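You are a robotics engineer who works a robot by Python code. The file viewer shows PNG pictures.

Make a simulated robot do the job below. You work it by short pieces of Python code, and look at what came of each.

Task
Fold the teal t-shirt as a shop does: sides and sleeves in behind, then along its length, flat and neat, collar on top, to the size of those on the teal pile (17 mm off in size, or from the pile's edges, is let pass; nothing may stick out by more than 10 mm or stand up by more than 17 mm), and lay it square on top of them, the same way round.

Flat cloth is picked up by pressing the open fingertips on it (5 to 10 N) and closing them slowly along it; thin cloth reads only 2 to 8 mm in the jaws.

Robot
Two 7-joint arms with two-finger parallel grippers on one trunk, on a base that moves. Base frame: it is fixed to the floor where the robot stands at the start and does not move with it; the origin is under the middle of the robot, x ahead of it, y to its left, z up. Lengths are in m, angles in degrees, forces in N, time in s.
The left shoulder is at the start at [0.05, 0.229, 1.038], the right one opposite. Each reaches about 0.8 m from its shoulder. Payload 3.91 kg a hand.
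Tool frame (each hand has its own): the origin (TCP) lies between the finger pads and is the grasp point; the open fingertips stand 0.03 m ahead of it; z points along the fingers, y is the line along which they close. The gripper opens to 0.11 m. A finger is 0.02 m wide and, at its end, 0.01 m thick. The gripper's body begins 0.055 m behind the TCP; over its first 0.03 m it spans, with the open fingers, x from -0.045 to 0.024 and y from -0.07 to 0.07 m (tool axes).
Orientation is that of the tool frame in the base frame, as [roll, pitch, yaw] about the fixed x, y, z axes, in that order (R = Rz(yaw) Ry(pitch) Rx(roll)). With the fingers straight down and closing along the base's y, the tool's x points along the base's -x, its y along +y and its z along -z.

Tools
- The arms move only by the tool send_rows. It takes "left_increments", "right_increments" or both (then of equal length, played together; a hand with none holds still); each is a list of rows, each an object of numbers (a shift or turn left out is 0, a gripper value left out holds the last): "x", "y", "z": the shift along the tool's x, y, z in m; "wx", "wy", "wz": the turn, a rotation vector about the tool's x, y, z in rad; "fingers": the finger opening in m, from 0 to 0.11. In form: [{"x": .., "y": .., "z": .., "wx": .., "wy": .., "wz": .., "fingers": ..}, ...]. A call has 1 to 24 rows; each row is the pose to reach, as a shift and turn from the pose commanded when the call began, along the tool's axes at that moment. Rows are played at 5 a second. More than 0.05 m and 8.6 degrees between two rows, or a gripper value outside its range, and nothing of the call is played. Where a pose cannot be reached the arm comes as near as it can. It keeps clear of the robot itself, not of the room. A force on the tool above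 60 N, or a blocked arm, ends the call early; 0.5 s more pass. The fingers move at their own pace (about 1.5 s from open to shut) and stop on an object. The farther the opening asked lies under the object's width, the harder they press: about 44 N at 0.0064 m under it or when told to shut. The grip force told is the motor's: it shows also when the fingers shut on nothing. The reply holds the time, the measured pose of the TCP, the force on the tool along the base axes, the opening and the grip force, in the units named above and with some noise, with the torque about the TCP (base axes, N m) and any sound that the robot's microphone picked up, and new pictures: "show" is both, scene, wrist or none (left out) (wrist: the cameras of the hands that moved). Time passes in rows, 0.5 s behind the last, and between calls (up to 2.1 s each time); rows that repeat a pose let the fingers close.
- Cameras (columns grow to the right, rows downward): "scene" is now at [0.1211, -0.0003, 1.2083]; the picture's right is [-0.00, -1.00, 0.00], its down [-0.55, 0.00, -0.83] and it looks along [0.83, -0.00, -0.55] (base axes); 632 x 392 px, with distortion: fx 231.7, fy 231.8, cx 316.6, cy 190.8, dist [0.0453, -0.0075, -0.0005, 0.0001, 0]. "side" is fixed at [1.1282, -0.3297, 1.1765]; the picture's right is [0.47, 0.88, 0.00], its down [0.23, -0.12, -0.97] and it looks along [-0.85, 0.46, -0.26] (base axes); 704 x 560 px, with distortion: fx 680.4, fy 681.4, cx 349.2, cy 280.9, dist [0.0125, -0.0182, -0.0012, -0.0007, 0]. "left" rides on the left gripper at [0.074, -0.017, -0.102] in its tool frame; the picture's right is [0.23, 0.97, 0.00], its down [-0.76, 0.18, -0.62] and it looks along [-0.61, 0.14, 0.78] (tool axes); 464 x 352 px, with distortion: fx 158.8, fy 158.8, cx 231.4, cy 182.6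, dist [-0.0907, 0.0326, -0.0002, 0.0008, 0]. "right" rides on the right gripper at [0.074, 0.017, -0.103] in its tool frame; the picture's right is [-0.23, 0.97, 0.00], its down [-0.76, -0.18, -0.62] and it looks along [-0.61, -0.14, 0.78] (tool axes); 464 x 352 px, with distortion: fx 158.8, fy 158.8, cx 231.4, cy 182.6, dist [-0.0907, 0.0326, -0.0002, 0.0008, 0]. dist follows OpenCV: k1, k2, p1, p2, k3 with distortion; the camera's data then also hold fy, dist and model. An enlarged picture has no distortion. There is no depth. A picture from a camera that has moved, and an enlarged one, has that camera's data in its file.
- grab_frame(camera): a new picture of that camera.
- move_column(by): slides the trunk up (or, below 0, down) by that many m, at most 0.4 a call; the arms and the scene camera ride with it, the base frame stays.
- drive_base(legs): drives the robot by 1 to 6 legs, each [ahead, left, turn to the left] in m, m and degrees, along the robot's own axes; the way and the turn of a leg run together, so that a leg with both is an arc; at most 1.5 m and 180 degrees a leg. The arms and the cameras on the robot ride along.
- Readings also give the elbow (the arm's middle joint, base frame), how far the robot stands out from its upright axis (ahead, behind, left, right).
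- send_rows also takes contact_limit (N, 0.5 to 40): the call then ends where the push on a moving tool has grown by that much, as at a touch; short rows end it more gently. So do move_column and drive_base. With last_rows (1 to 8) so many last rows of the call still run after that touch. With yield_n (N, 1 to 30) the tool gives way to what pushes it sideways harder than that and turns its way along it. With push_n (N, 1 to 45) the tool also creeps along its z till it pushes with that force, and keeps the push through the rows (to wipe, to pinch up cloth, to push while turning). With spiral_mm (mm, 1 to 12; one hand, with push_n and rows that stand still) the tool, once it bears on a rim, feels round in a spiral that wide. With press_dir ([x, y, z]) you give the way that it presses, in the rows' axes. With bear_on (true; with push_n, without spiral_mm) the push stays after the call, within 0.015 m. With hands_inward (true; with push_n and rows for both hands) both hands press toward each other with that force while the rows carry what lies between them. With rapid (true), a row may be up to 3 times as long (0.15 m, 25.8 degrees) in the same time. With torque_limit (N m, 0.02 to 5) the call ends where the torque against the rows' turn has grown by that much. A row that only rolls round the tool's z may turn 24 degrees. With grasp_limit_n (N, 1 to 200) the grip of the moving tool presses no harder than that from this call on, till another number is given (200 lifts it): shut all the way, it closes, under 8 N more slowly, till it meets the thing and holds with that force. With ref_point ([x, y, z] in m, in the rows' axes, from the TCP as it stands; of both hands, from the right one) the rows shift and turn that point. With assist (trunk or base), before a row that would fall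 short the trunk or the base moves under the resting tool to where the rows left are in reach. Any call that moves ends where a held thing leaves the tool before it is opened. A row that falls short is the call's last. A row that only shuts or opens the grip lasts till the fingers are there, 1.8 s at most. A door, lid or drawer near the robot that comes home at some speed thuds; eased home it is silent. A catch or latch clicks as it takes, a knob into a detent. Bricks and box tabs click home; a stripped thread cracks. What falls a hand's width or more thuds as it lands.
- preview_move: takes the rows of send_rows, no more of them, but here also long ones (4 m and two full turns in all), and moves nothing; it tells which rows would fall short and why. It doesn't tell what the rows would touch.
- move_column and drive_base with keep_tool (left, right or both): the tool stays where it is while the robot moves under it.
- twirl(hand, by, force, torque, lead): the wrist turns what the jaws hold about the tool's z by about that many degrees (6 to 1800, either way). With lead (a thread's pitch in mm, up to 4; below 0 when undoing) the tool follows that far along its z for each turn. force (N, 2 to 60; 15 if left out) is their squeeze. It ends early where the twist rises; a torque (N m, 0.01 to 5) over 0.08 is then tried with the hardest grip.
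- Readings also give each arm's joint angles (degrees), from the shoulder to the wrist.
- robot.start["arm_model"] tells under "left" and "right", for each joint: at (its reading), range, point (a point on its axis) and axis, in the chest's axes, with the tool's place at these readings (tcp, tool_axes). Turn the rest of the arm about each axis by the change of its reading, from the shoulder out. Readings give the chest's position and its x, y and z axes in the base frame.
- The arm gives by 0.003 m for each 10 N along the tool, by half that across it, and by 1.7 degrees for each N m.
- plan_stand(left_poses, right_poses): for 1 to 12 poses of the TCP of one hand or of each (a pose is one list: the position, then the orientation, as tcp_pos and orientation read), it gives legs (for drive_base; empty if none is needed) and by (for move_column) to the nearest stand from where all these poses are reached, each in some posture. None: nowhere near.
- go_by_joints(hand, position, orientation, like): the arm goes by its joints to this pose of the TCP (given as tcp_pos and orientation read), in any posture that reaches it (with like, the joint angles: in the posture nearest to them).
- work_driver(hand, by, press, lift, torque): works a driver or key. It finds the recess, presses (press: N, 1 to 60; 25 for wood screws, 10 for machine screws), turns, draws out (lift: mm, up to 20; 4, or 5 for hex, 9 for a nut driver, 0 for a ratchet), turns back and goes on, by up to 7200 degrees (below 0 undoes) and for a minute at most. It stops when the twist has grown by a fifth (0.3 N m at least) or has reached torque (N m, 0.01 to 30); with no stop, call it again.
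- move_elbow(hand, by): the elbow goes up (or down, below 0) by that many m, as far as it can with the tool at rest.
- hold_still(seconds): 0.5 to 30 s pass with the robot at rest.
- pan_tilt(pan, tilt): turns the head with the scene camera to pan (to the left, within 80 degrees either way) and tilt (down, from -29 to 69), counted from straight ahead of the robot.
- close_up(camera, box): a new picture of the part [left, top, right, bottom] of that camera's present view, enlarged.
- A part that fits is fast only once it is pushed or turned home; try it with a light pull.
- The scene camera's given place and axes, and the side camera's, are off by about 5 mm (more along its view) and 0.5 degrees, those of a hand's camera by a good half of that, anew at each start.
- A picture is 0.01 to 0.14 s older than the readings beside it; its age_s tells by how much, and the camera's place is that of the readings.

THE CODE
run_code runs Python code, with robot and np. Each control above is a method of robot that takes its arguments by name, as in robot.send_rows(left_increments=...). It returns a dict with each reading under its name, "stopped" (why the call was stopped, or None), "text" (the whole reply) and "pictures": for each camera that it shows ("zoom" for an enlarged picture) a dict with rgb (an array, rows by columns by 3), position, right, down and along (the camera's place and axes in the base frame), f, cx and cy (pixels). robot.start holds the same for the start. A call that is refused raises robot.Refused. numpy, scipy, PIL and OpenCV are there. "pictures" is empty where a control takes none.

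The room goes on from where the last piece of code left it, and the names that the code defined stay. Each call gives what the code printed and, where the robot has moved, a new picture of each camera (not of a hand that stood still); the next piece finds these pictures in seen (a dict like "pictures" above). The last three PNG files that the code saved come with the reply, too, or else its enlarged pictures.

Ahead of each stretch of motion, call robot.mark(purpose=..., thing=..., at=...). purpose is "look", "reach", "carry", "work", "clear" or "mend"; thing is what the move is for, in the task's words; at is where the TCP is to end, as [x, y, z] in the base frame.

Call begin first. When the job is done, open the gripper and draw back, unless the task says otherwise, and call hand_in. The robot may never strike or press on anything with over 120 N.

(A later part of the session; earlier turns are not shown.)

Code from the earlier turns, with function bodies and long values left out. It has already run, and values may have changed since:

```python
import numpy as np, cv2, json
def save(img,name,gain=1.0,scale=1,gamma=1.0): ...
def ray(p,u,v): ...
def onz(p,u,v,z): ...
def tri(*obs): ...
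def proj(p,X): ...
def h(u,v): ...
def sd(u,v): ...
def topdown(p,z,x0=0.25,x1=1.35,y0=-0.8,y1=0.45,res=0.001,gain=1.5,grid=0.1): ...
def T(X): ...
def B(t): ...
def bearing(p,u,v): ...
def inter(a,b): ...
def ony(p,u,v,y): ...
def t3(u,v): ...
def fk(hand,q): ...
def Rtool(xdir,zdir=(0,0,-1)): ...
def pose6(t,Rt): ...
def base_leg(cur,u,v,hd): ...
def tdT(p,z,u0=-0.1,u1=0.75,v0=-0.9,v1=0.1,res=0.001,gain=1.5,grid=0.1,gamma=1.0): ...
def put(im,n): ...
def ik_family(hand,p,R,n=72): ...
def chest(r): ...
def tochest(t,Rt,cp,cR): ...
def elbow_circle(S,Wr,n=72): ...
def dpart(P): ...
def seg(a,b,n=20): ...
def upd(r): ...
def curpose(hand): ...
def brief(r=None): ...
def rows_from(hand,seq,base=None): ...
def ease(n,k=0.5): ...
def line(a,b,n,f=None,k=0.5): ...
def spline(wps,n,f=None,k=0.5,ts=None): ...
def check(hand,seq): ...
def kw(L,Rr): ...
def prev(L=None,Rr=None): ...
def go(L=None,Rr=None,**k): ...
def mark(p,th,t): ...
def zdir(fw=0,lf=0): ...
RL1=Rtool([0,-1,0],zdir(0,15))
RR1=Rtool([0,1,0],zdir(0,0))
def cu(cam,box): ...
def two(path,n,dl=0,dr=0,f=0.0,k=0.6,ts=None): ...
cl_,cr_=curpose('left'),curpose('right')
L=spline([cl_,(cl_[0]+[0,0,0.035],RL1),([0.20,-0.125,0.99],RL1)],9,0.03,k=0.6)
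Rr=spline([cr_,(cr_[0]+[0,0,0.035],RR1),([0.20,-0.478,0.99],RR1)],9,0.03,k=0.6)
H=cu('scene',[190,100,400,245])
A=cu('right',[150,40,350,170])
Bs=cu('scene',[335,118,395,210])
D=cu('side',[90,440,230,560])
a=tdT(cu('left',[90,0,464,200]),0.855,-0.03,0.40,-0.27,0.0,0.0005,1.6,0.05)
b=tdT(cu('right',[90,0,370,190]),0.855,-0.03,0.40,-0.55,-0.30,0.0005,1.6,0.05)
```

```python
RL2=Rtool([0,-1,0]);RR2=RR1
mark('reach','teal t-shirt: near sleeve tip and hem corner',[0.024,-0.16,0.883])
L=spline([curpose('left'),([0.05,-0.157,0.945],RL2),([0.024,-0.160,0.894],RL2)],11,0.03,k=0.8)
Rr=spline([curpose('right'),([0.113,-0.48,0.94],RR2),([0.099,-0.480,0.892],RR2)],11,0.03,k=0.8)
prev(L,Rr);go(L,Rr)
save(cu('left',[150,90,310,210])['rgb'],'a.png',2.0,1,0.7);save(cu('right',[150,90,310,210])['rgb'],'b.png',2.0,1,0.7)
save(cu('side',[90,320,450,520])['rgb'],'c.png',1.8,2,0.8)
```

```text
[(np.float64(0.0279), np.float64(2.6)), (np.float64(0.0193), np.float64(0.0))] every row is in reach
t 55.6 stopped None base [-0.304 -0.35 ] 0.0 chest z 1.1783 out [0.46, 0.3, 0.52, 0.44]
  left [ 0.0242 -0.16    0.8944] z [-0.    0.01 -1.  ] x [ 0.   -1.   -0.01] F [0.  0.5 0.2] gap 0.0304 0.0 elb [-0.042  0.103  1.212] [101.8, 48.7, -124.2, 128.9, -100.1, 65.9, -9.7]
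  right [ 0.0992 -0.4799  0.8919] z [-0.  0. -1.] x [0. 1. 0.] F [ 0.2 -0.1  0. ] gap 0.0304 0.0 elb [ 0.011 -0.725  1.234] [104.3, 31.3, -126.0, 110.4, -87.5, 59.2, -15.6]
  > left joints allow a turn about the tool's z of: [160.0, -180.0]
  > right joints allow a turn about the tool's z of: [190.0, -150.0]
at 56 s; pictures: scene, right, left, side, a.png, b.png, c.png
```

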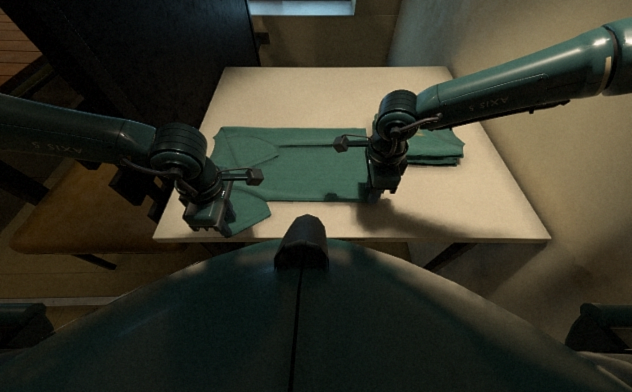

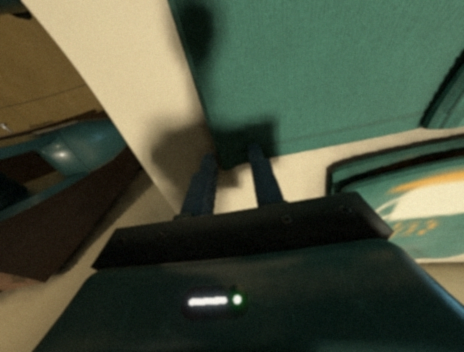

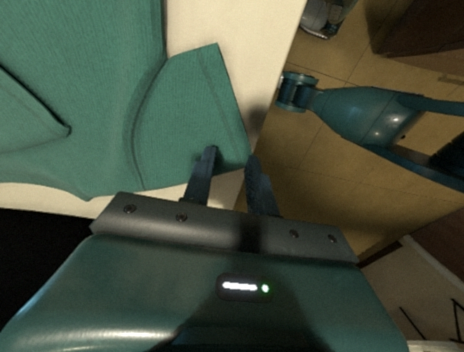

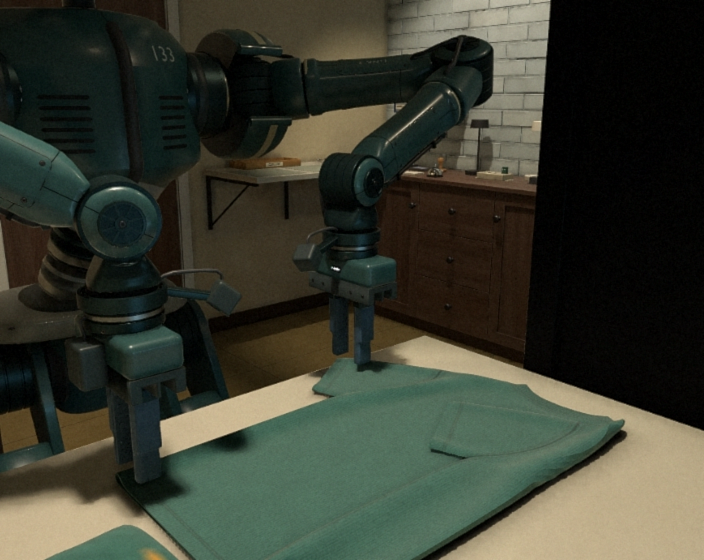

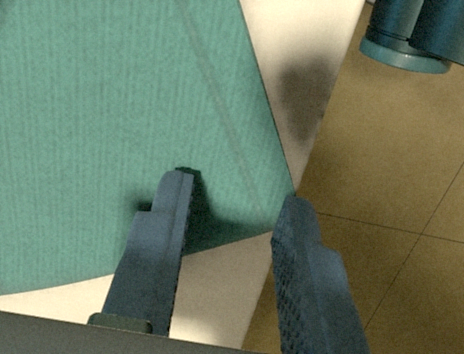

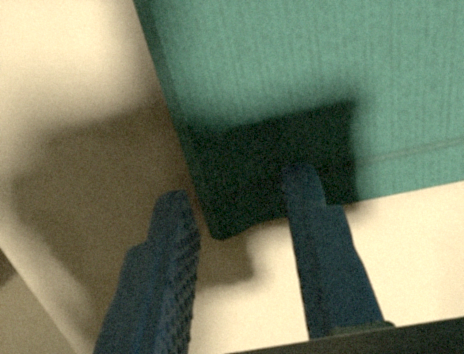

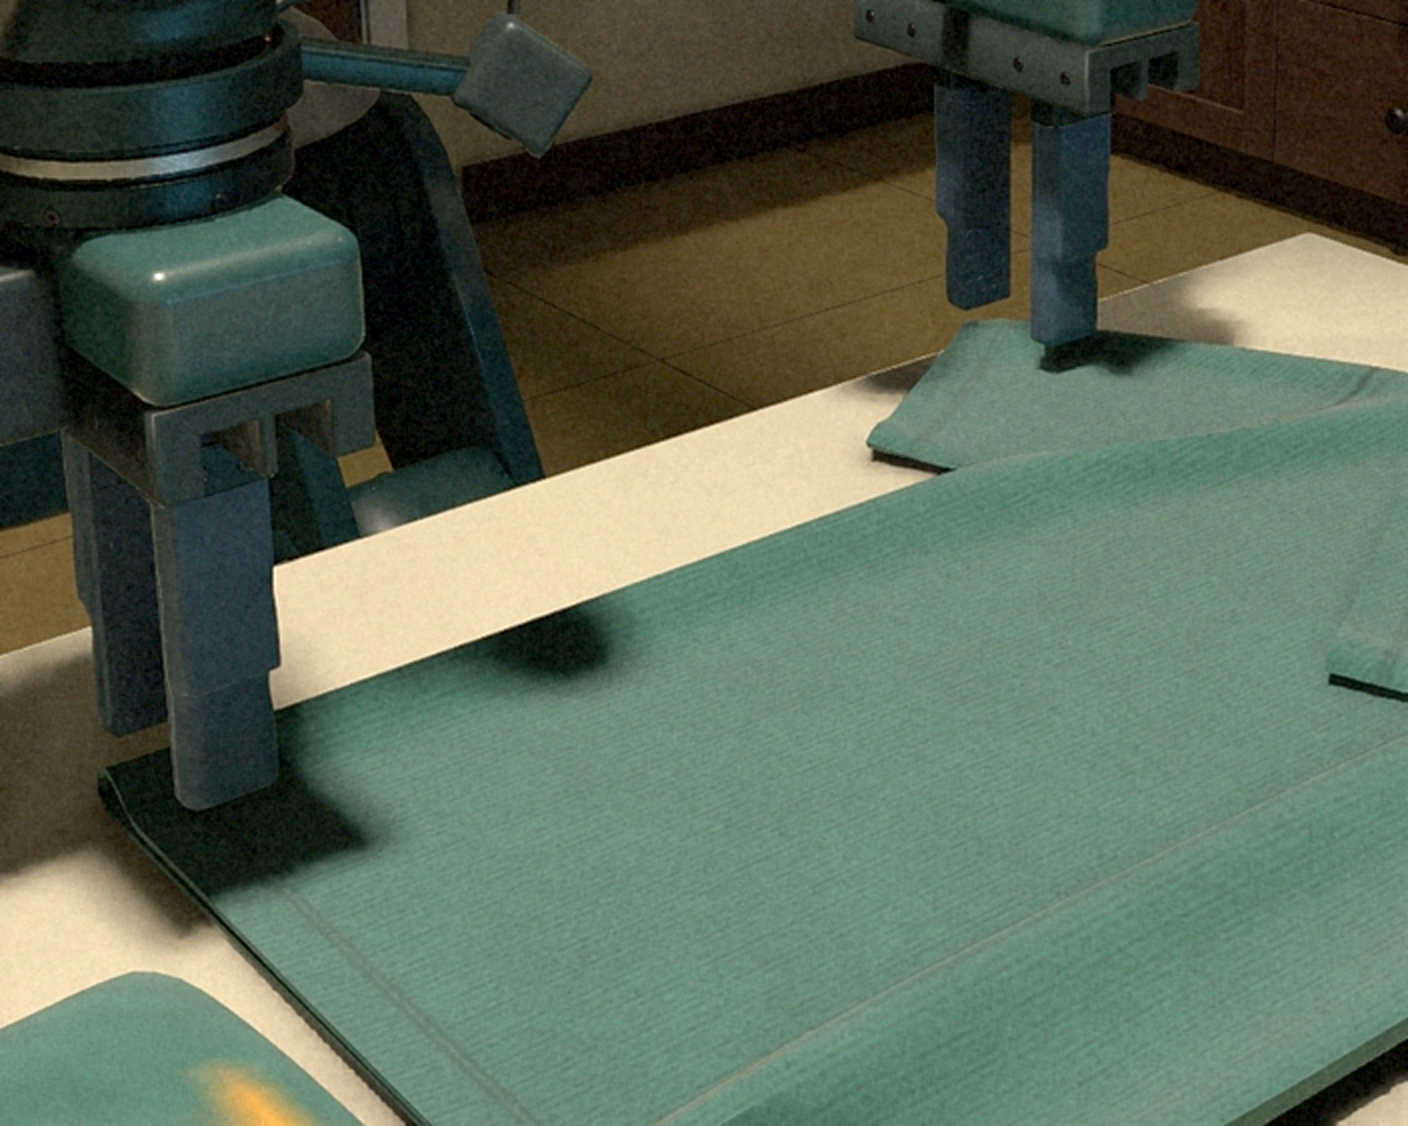

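```python
r=upd(robot.send_rows(left_increments=[{}]*6,right_increments=[{}]*6,push_n=7));brief()
def closing(hand,d,op,n=6,extra=3):
    p,R=curpose(hand);d=np.array(d,float)
    s=[(p+d*(i/n),R,op*(1-i/n)) for i in range(1,n+1)]
    return s+[s[-1]]*extra
go(closing('left',[0.013,0,0],0.03,6,2),closing('right',[0.013,0,0],0.03,6,2),push_n=7)
save(cu('left',[150,90,310,210])['rgb'],'a.png',2.0,1,0.7);save(cu('right',[150,90,310,210])['rgb'],'b.png',2.0,1,0.7)
save(cu('side',[90,320,450,520])['rgb'],'c.png',1.8,2,0.8)
```

```text
t 57.2 stopped None base [-0.304 -0.35 ] 0.0 chest z 1.1785 out [0.46, 0.3, 0.52, 0.44]
  left [ 0.0236 -0.1602  0.883 ] z [-0.    0.01 -1.  ] x [ 0.   -1.   -0.01] F [-0.3  1.9  7.5] gap 0.0304 0.1 elb [-0.039  0.101  1.205] [100.0, 48.1, -124.8, 128.1, -102.1, 64.9, -9.1]
  right [ 0.0989 -0.4795  0.8791] z [ 0.  0. -1.] x [0. 1. 0.] F [-1.1 -1.3  7.1] gap 0.0304 0.1 elb [ 0.014 -0.721  1.227] [102.6, 30.7, -126.7, 109.6, -89.3, 58.0, -14.8]
  > left joints allow a turn about the tool's z of: [160.0, -180.0]
  > right joints allow a turn about the tool's z of: [190.0, -150.0]
t 59.0 stopped None base [-0.304 -0.35 ] 0.0 chest z 1.1783 out [0.48, 0.3, 0.52, 0.44]
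  left [ 0.0358 -0.1603  0.8831] z [ 0.01  0.   -1.  ] x [-0. -1. -0.] F [-1.   1.6  7.2] gap 0.0023 10.6 elb [-0.037  0.1    1.205] [99.9, 47.7, -124.1, 125.8, -101.0, 64.5, -11.4]
  right [ 0.1116 -0.4796  0.8792] z [ 0.  0. -1.] x [0. 1. 0.] F [-1.6  0.1  7.2] gap 0.0044 6.1 elb [ 0.016 -0.718  1.225] [102.1, 30.2, -126.0, 106.7, -87.8, 58.4, -17.3]
  > left joints allow a turn about the tool's z of: [160.0, -180.0]
  > right joints allow a turn about the tool's z of: [190.0, -150.0]
at 59 s; pictures: scene, right, left, side, a.png, b.png, c.png
```

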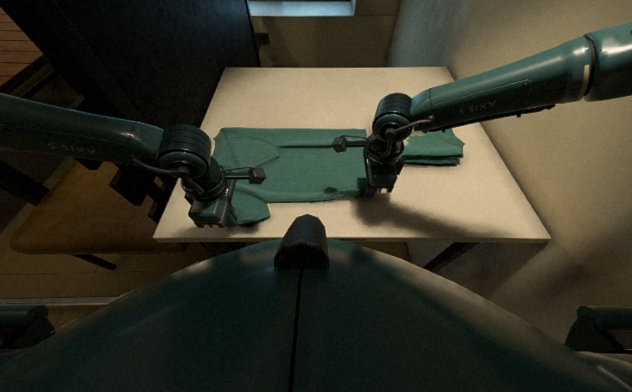

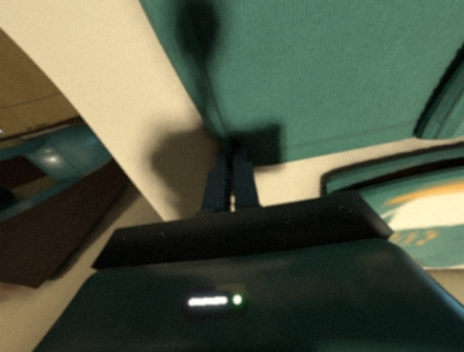

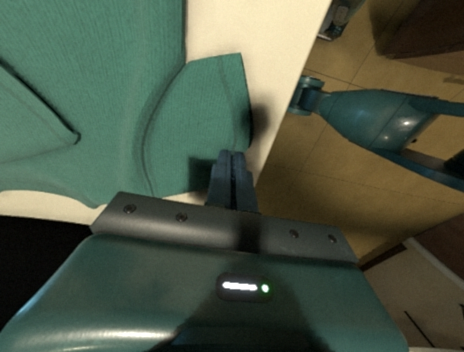

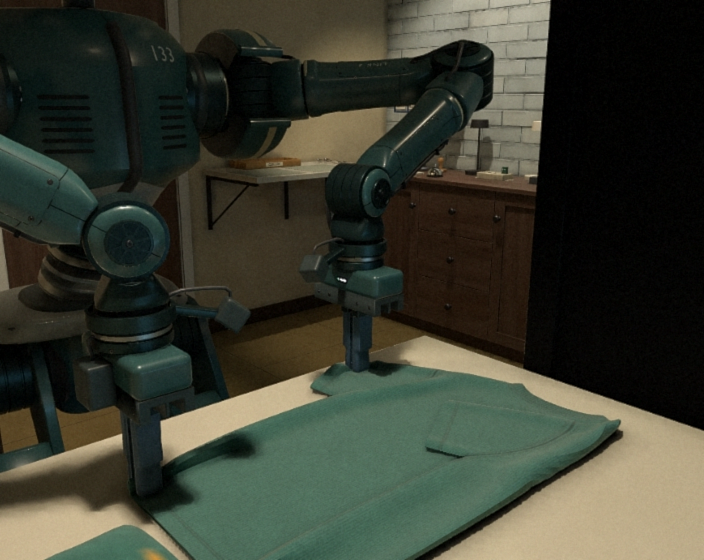

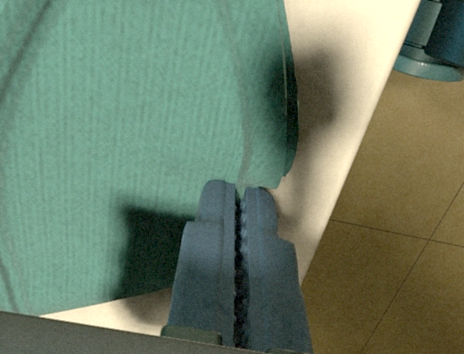

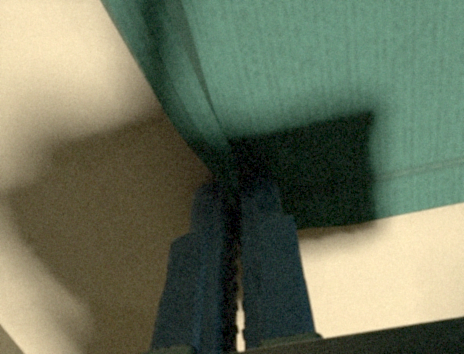

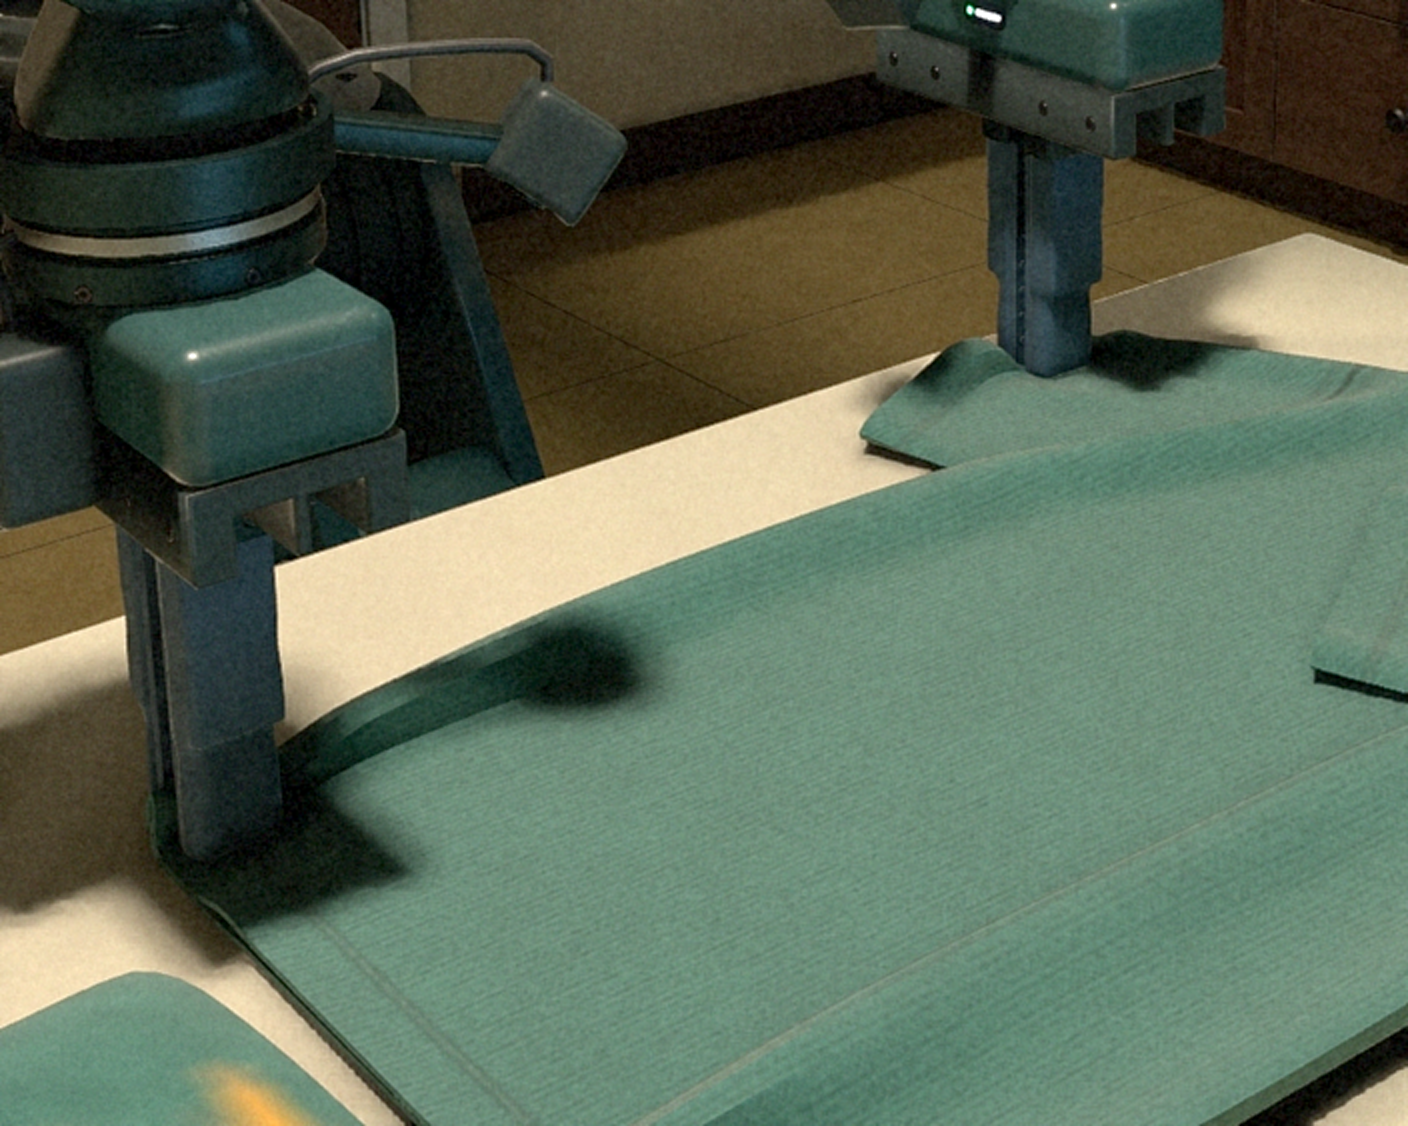

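```python
H=cu('scene',[190,100,400,245]);put(tdT(H,0.854,-0.03,0.42,-0.55,0.03,0.0005,1.8,0.05),'a.png')
pl,_=curpose('left');pr,_=curpose('right')
def arc(p,uend,hend,R,th0,th1,n,k=0.5,flat=0.88):
    c=(p[0]+uend)/2;rad=(uend-p[0])/2;out=[]
    for s in ease(n,k):
        th=np.radians(th0+(th1-th0)*s)
        out.append((np.array([c-rad*np.cos(th),p[1],p[2]+flat*rad*np.sin(th)+hend*th/np.pi]),R,0.0))
    return out
UL,UR=0.274,0.195
mark('work','teal t-shirt: fold the near side and sleeve in',[UL,-0.16,0.897])
L=arc(pl,UL,0.014,RL2,0,100,11);Rr=arc(pr,UR,0.010,RR2,0,100,11,flat=1.0)
prev(L,Rr);go(L,Rr)
save(cu('side',[90,250,640,560])['rgb'],'c.png',1.8,2,0.8)
```

```text
[(np.float64(0.0236), np.float64(0.3)), (np.float64(0.0089), np.float64(0.2))] every row is in reach
t 61.7 stopped None base [-0.304 -0.35 ] 0.0 chest z 1.1785 out [0.54, 0.3, 0.48, 0.43]
  left [ 0.1771 -0.1601  0.9902] z [-0.01 -0.   -1.  ] x [-0. -1.  0.] F [-0.1  0.5  0. ] gap 0.0023 10.5 elb [-0.013  0.063  1.243] [106.7, 39.3, -112.6, 96.4, -78.0, 77.2, -36.9]
  right [ 0.1607 -0.4801  0.9233] z [ 0.   -0.01 -1.  ] x [-0.    1.   -0.01] F [-0.2  0.1 -0.1] gap 0.0042 5.0 elb [ 0.017 -0.713  1.237] [104.3, 29.0, -121.3, 97.3, -79.9, 65.0, -27.5]
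  > left joints allow a turn about the tool's z of: [130.0, -220.0]
  > right joints allow a turn about the tool's z of: [210.0, -140.0]
at 62 s; pictures: scene, right, left, side, a.png, c.png
```

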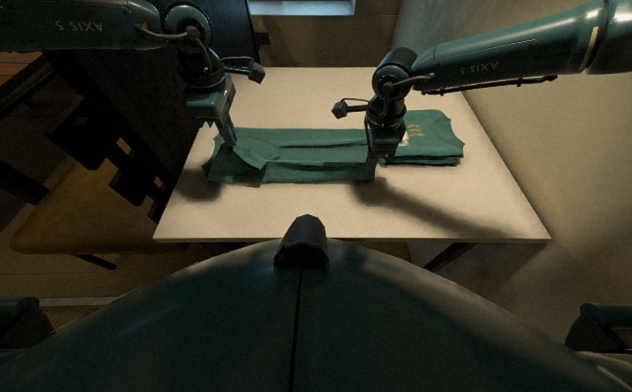

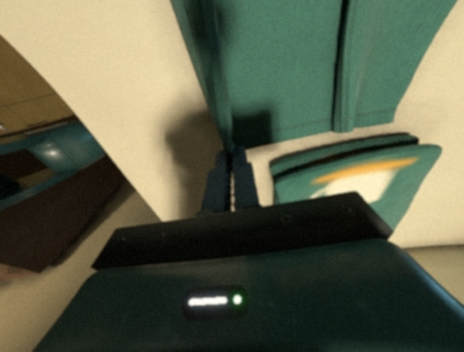

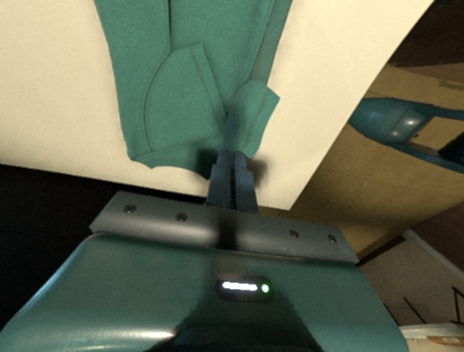

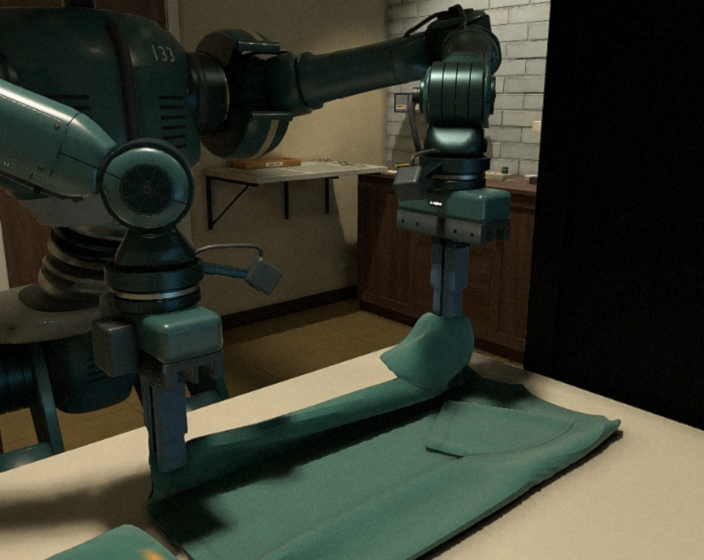

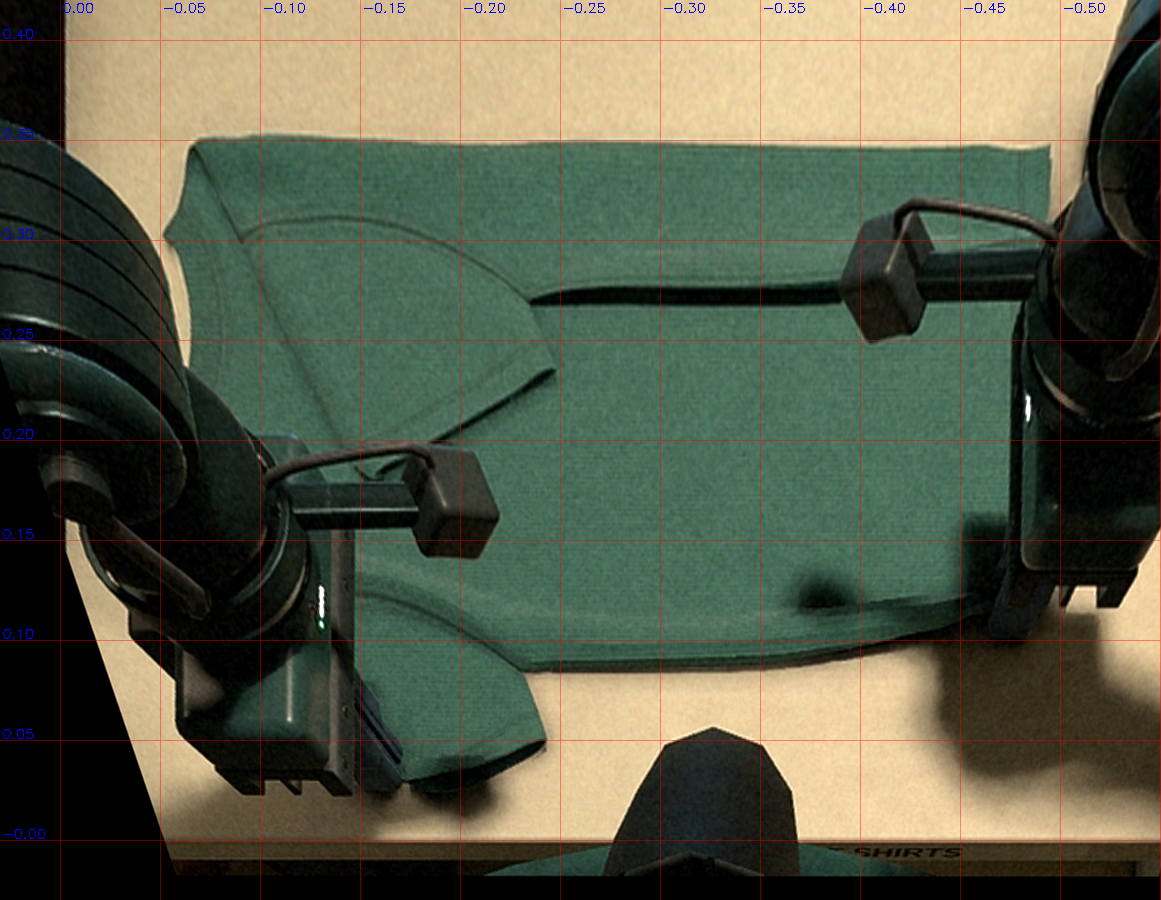

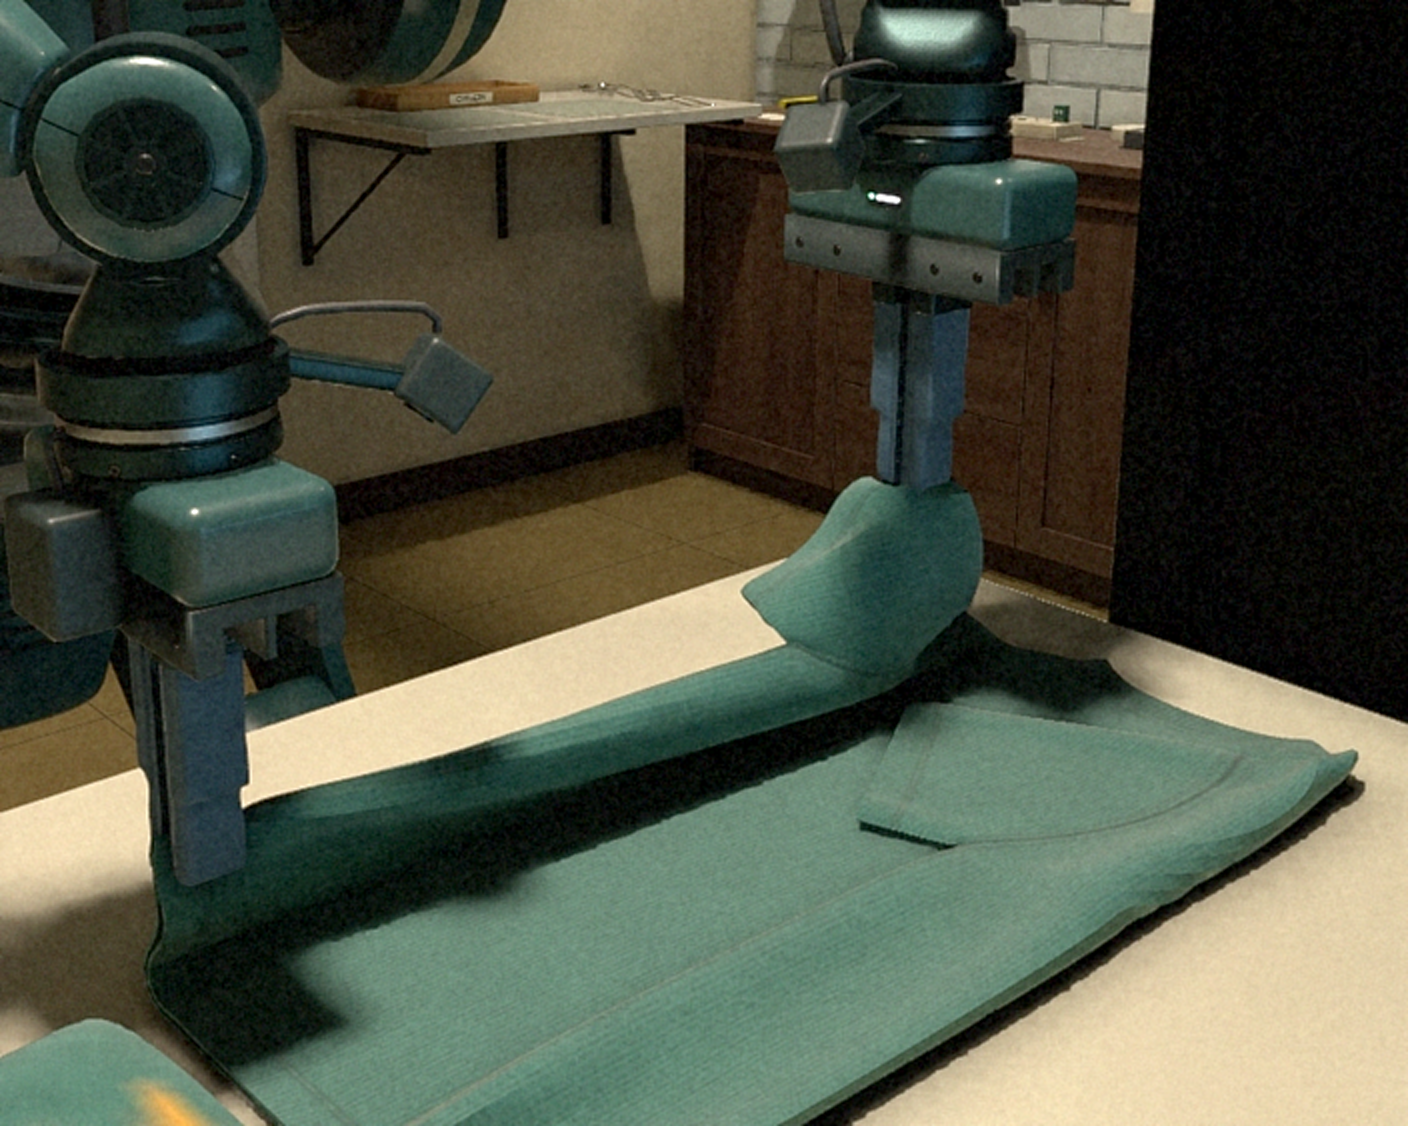

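```python
L=arc(pl,UL,0.016,RL2,100,180,10);Rr=arc(pr,UR,0.010,RR2,100,180,10,flat=1.0)
prev(L,Rr);go(L,Rr)
save(cu('side',[130,330,680,560])['rgb'],'c.png',1.8,2,0.8)
H=cu('scene',[195,110,395,215]);put(tdT(H,0.858,0.08,0.42,-0.55,0.03,0.0005,1.8,0.05),'a.png')
a=tdT(cu('left',[60,0,400,230]),0.860,0.10,0.40,-0.30,0.0,0.0005,1.6,0.05)
b=tdT(cu('right',[90,0,464,230]),0.860,0.10,0.40,-0.55,-0.30,0.0005,1.6,0.05)
put(np.hstack([a,b]),'b.png')
```

```text
[(np.float64(0.0193), np.float64(0.3)), (np.float64(0.007), np.float64(0.3))] every row is in reach
t 64.4 stopped None base [-0.304 -0.35 ] 0.0 chest z 1.1774 out [0.64, 0.3, 0.41, 0.42]
  left [ 0.2745 -0.1599  0.8992] z [-0.  0. -1.] x [ 0. -1. -0.] F [-0.2  0.5  0.7] gap 0.0023 10.7 elb [ 0.034 -0.007  1.182] [92.4, 24.5, -113.3, 63.3, -77.6, 71.4, -53.7]
  right [ 0.1947 -0.4787  0.8886] z [ 0. -0. -1.] x [-0.  1. -0.] F [0.1 0.1 0.7] gap 0.0042 5.0 elb [ 0.03  -0.693  1.209] [98.4, 25.2, -120.9, 86.3, -79.7, 63.5, -33.5]
  > left joints allow a turn about the tool's z of: [120.0, -230.0]
  > right joints allow a turn about the tool's z of: [210.0, -140.0]
at 65 s; pictures: scene, right, left, side, c.png, a.png, b.png
```

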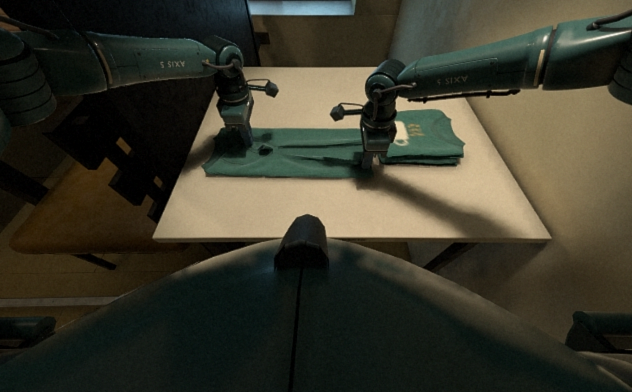

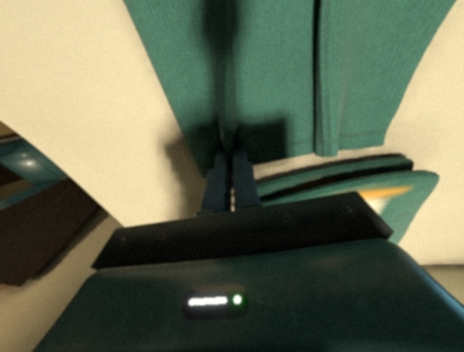

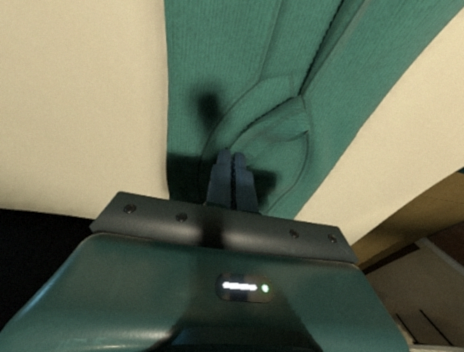

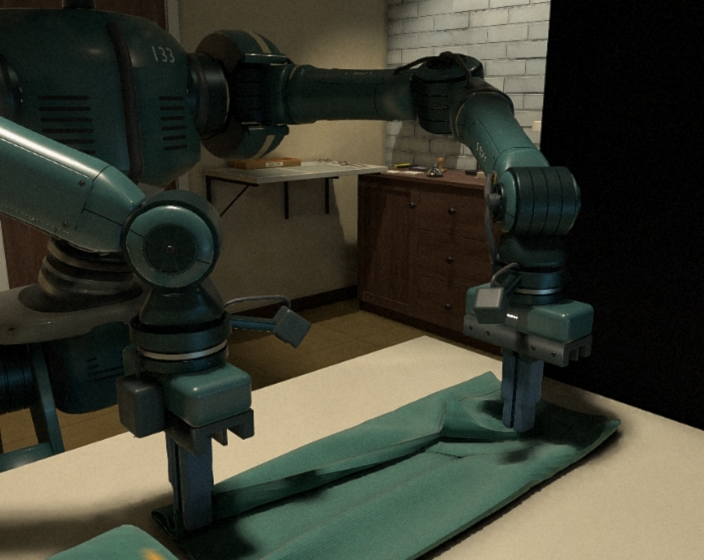

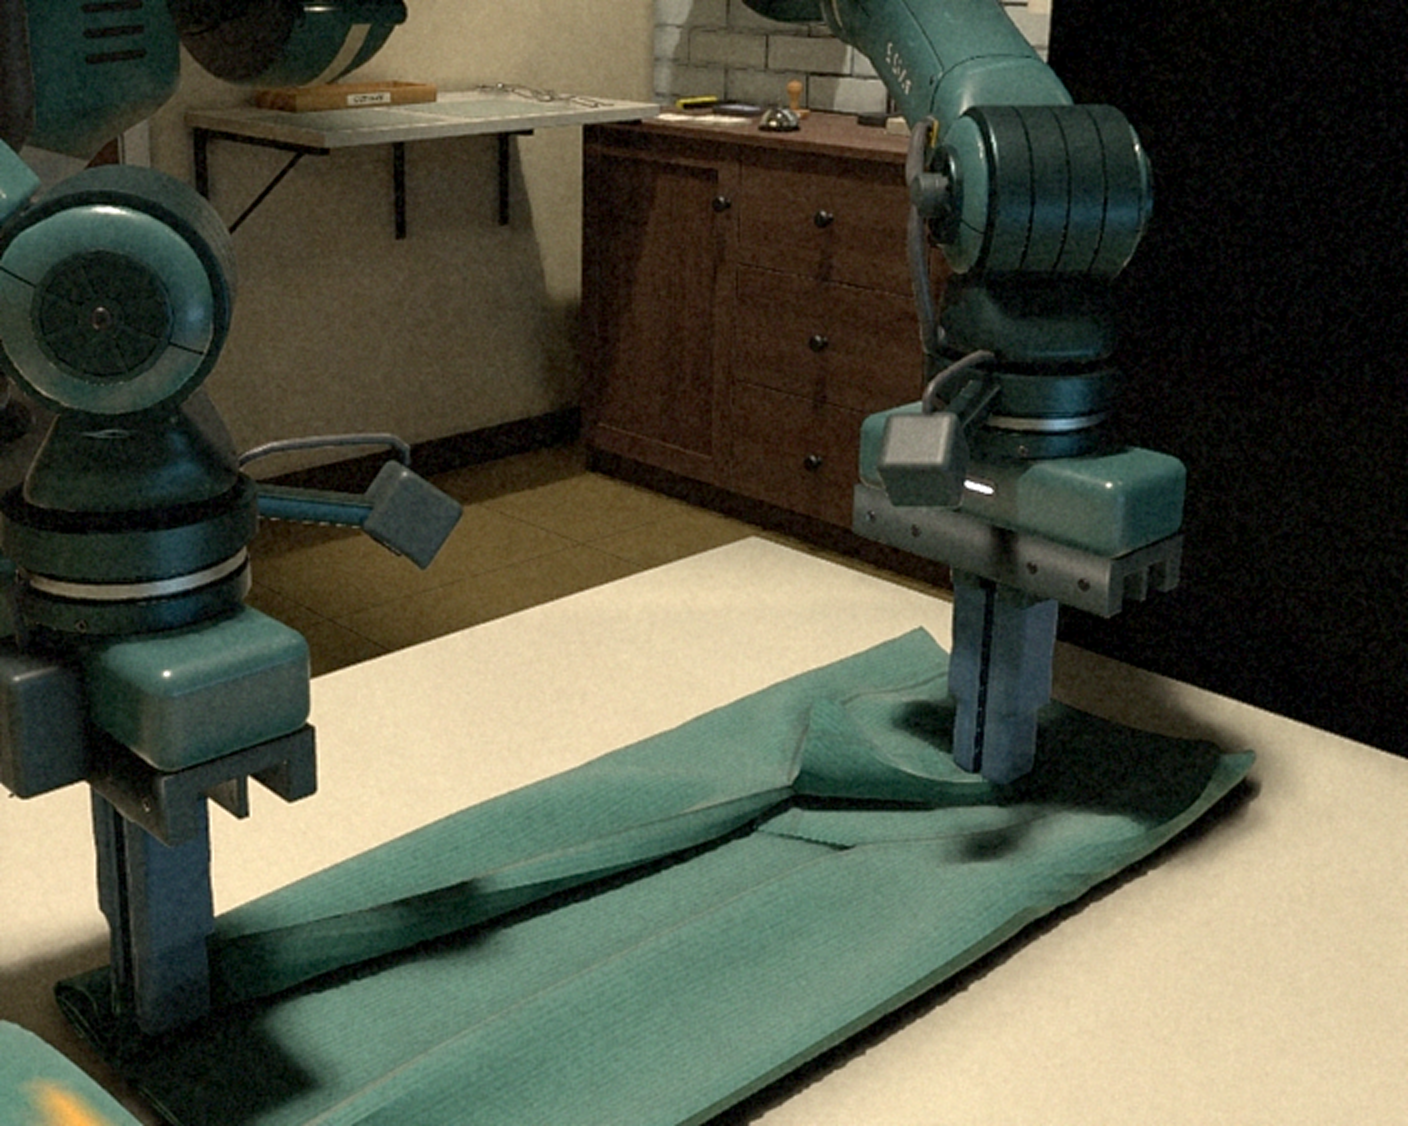

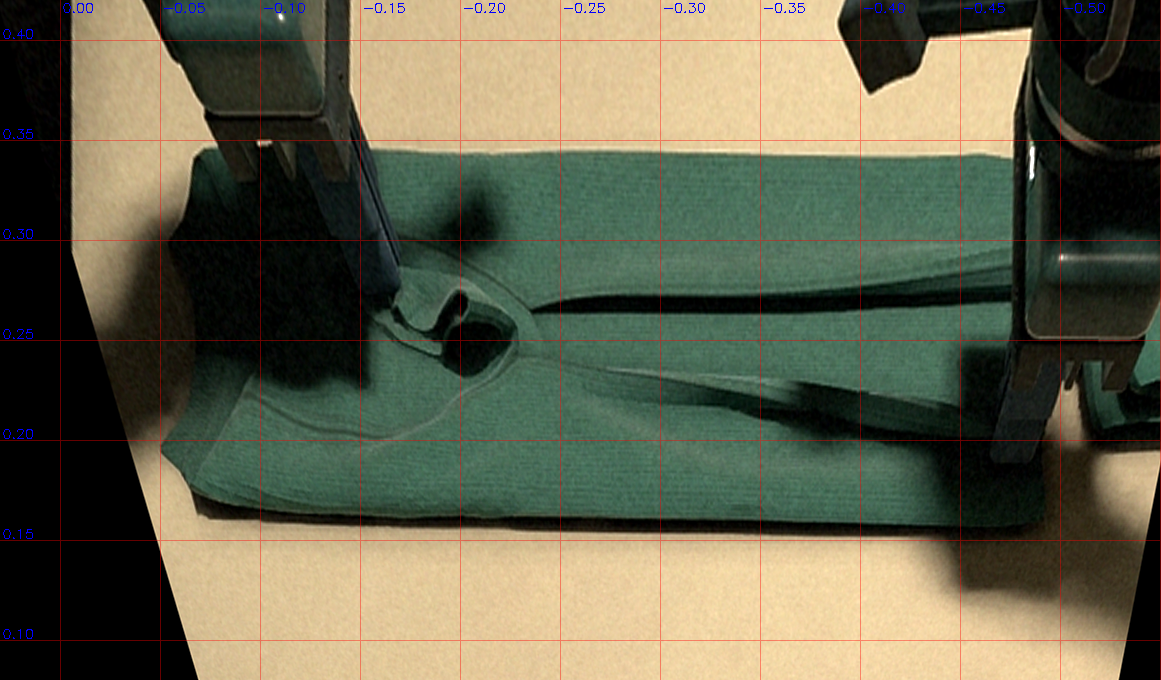

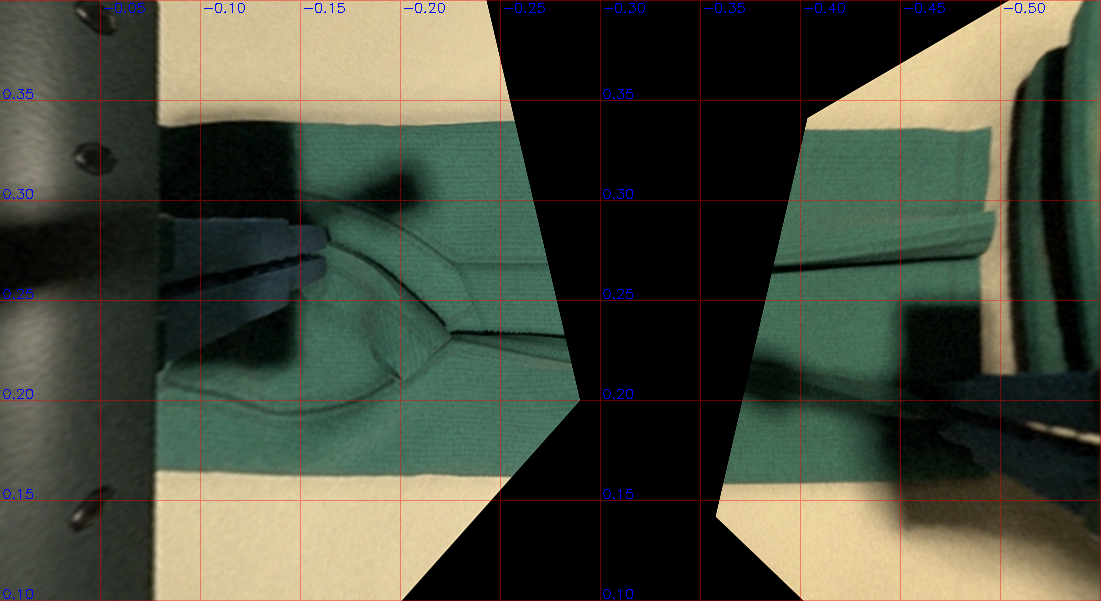

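```python
save(cu('left',[185,70,335,190])['rgb'],'a.png',1.8,2,0.7)
save(cu('scene',[225,128,295,172])['rgb'],'b.png',2.2,2,0.7)
save(cu('side',[420,380,560,480])['rgb'],'c.png',2.0,1,0.7)
```

```text
at 65 s; pictures: a.png, b.png, c.png
```

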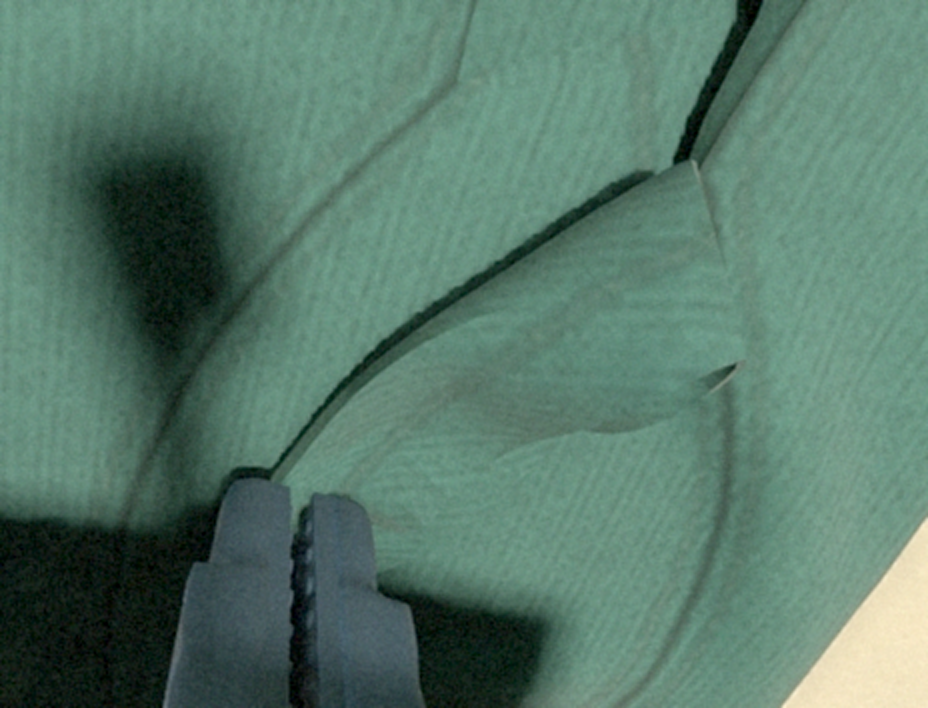

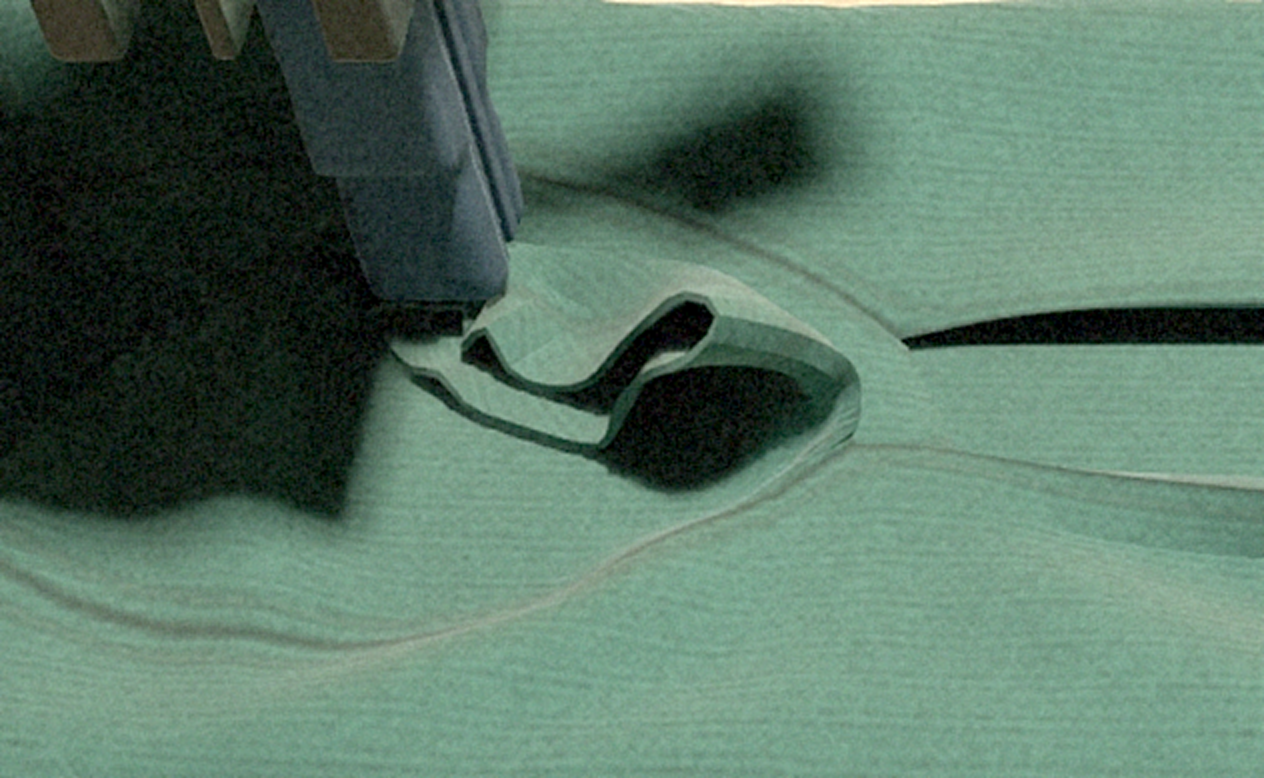

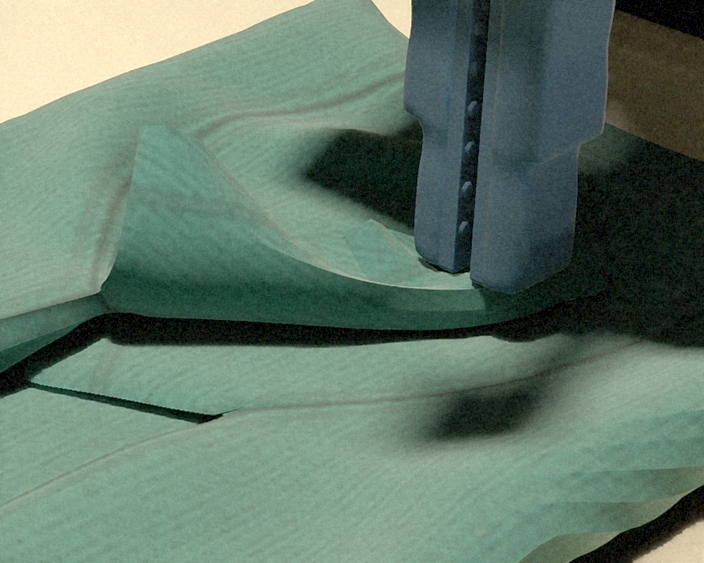

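```python
mark('clear','teal t-shirt',[0.26,-0.17,0.99])
cl_,cr_=curpose('left'),curpose('right')
L=[(cl_[0]+d,RL2,f) for d,f in (([0.002,0,0.002],0.012),([0.004,0,0.005],0.024),([0.006,0,0.009],0.03),([0.010,0,0.016],0.03),([0.014,0,0.028],0.03),([0.014,0,0.045],0.03),([0.008,-0.003,0.065],0.03),([0.0,-0.006,0.082],0.03),([-0.006,-0.008,0.09],0.03))]
Rr=[(cr_[0]+d,RR2,f) for d,f in (([0.002,0,0.001],0.012),([0.008,0,0.002],0.024),([0.014,0,0.003],0.03),([0.022,0,0.004],0.03),([0.030,0,0.008],0.03),([0.034,0,0.022],0.03),([0.034,0,0.05],0.03),([0.032,0,0.08],0.03),([0.030,0,0.098],0.03))]
go(L,Rr)
save(cu('side',[130,330,680,560])['rgb'],'c.png',1.8,2,0.8)
H=cu('scene',[195,110,395,215]);put(tdT(H,0.858,0.08,0.42,-0.55,0.03,0.0005,1.8,0.05),'a.png')
a=tdT(cu('left',[60,0,400,230]),0.860,0.10,0.40,-0.30,0.0,0.0005,1.6,0.05)
b=tdT(cu('right',[90,0,464,230]),0.860,0.10,0.40,-0.55,-0.30,0.0005,1.6,0.05)
put(np.hstack([a,b]),'b.png')
```

```text
t 66.9 stopped None base [-0.304 -0.35 ] 0.0 chest z 1.1778 out [0.63, 0.3, 0.42, 0.41]
  left [ 0.2679 -0.168   0.9896] z [-0. -0. -1.] x [ 0. -1.  0.] F [-0.2  0.4  0.6] gap 0.0302 0.1 elb [0.026 0.003 1.227] [101.2, 26.5, -110.1, 68.4, -74.9, 80.0, -51.1]
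  right [ 0.2254 -0.4793  0.9867] z [-0.  0. -1.] x [0. 1. 0.] F [-0.2 -0.2 -0.1] gap 0.0304 0.0 elb [ 0.024 -0.689  1.25 ] [106.2, 24.6, -115.7, 80.2, -71.6, 74.8, -40.2]
  > left joints allow a turn about the tool's z of: [120.0, -230.0]
  > right joints allow a turn about the tool's z of: [220.0, -130.0]
at 67 s; pictures: scene, right, left, side, c.png, a.png, b.png
```

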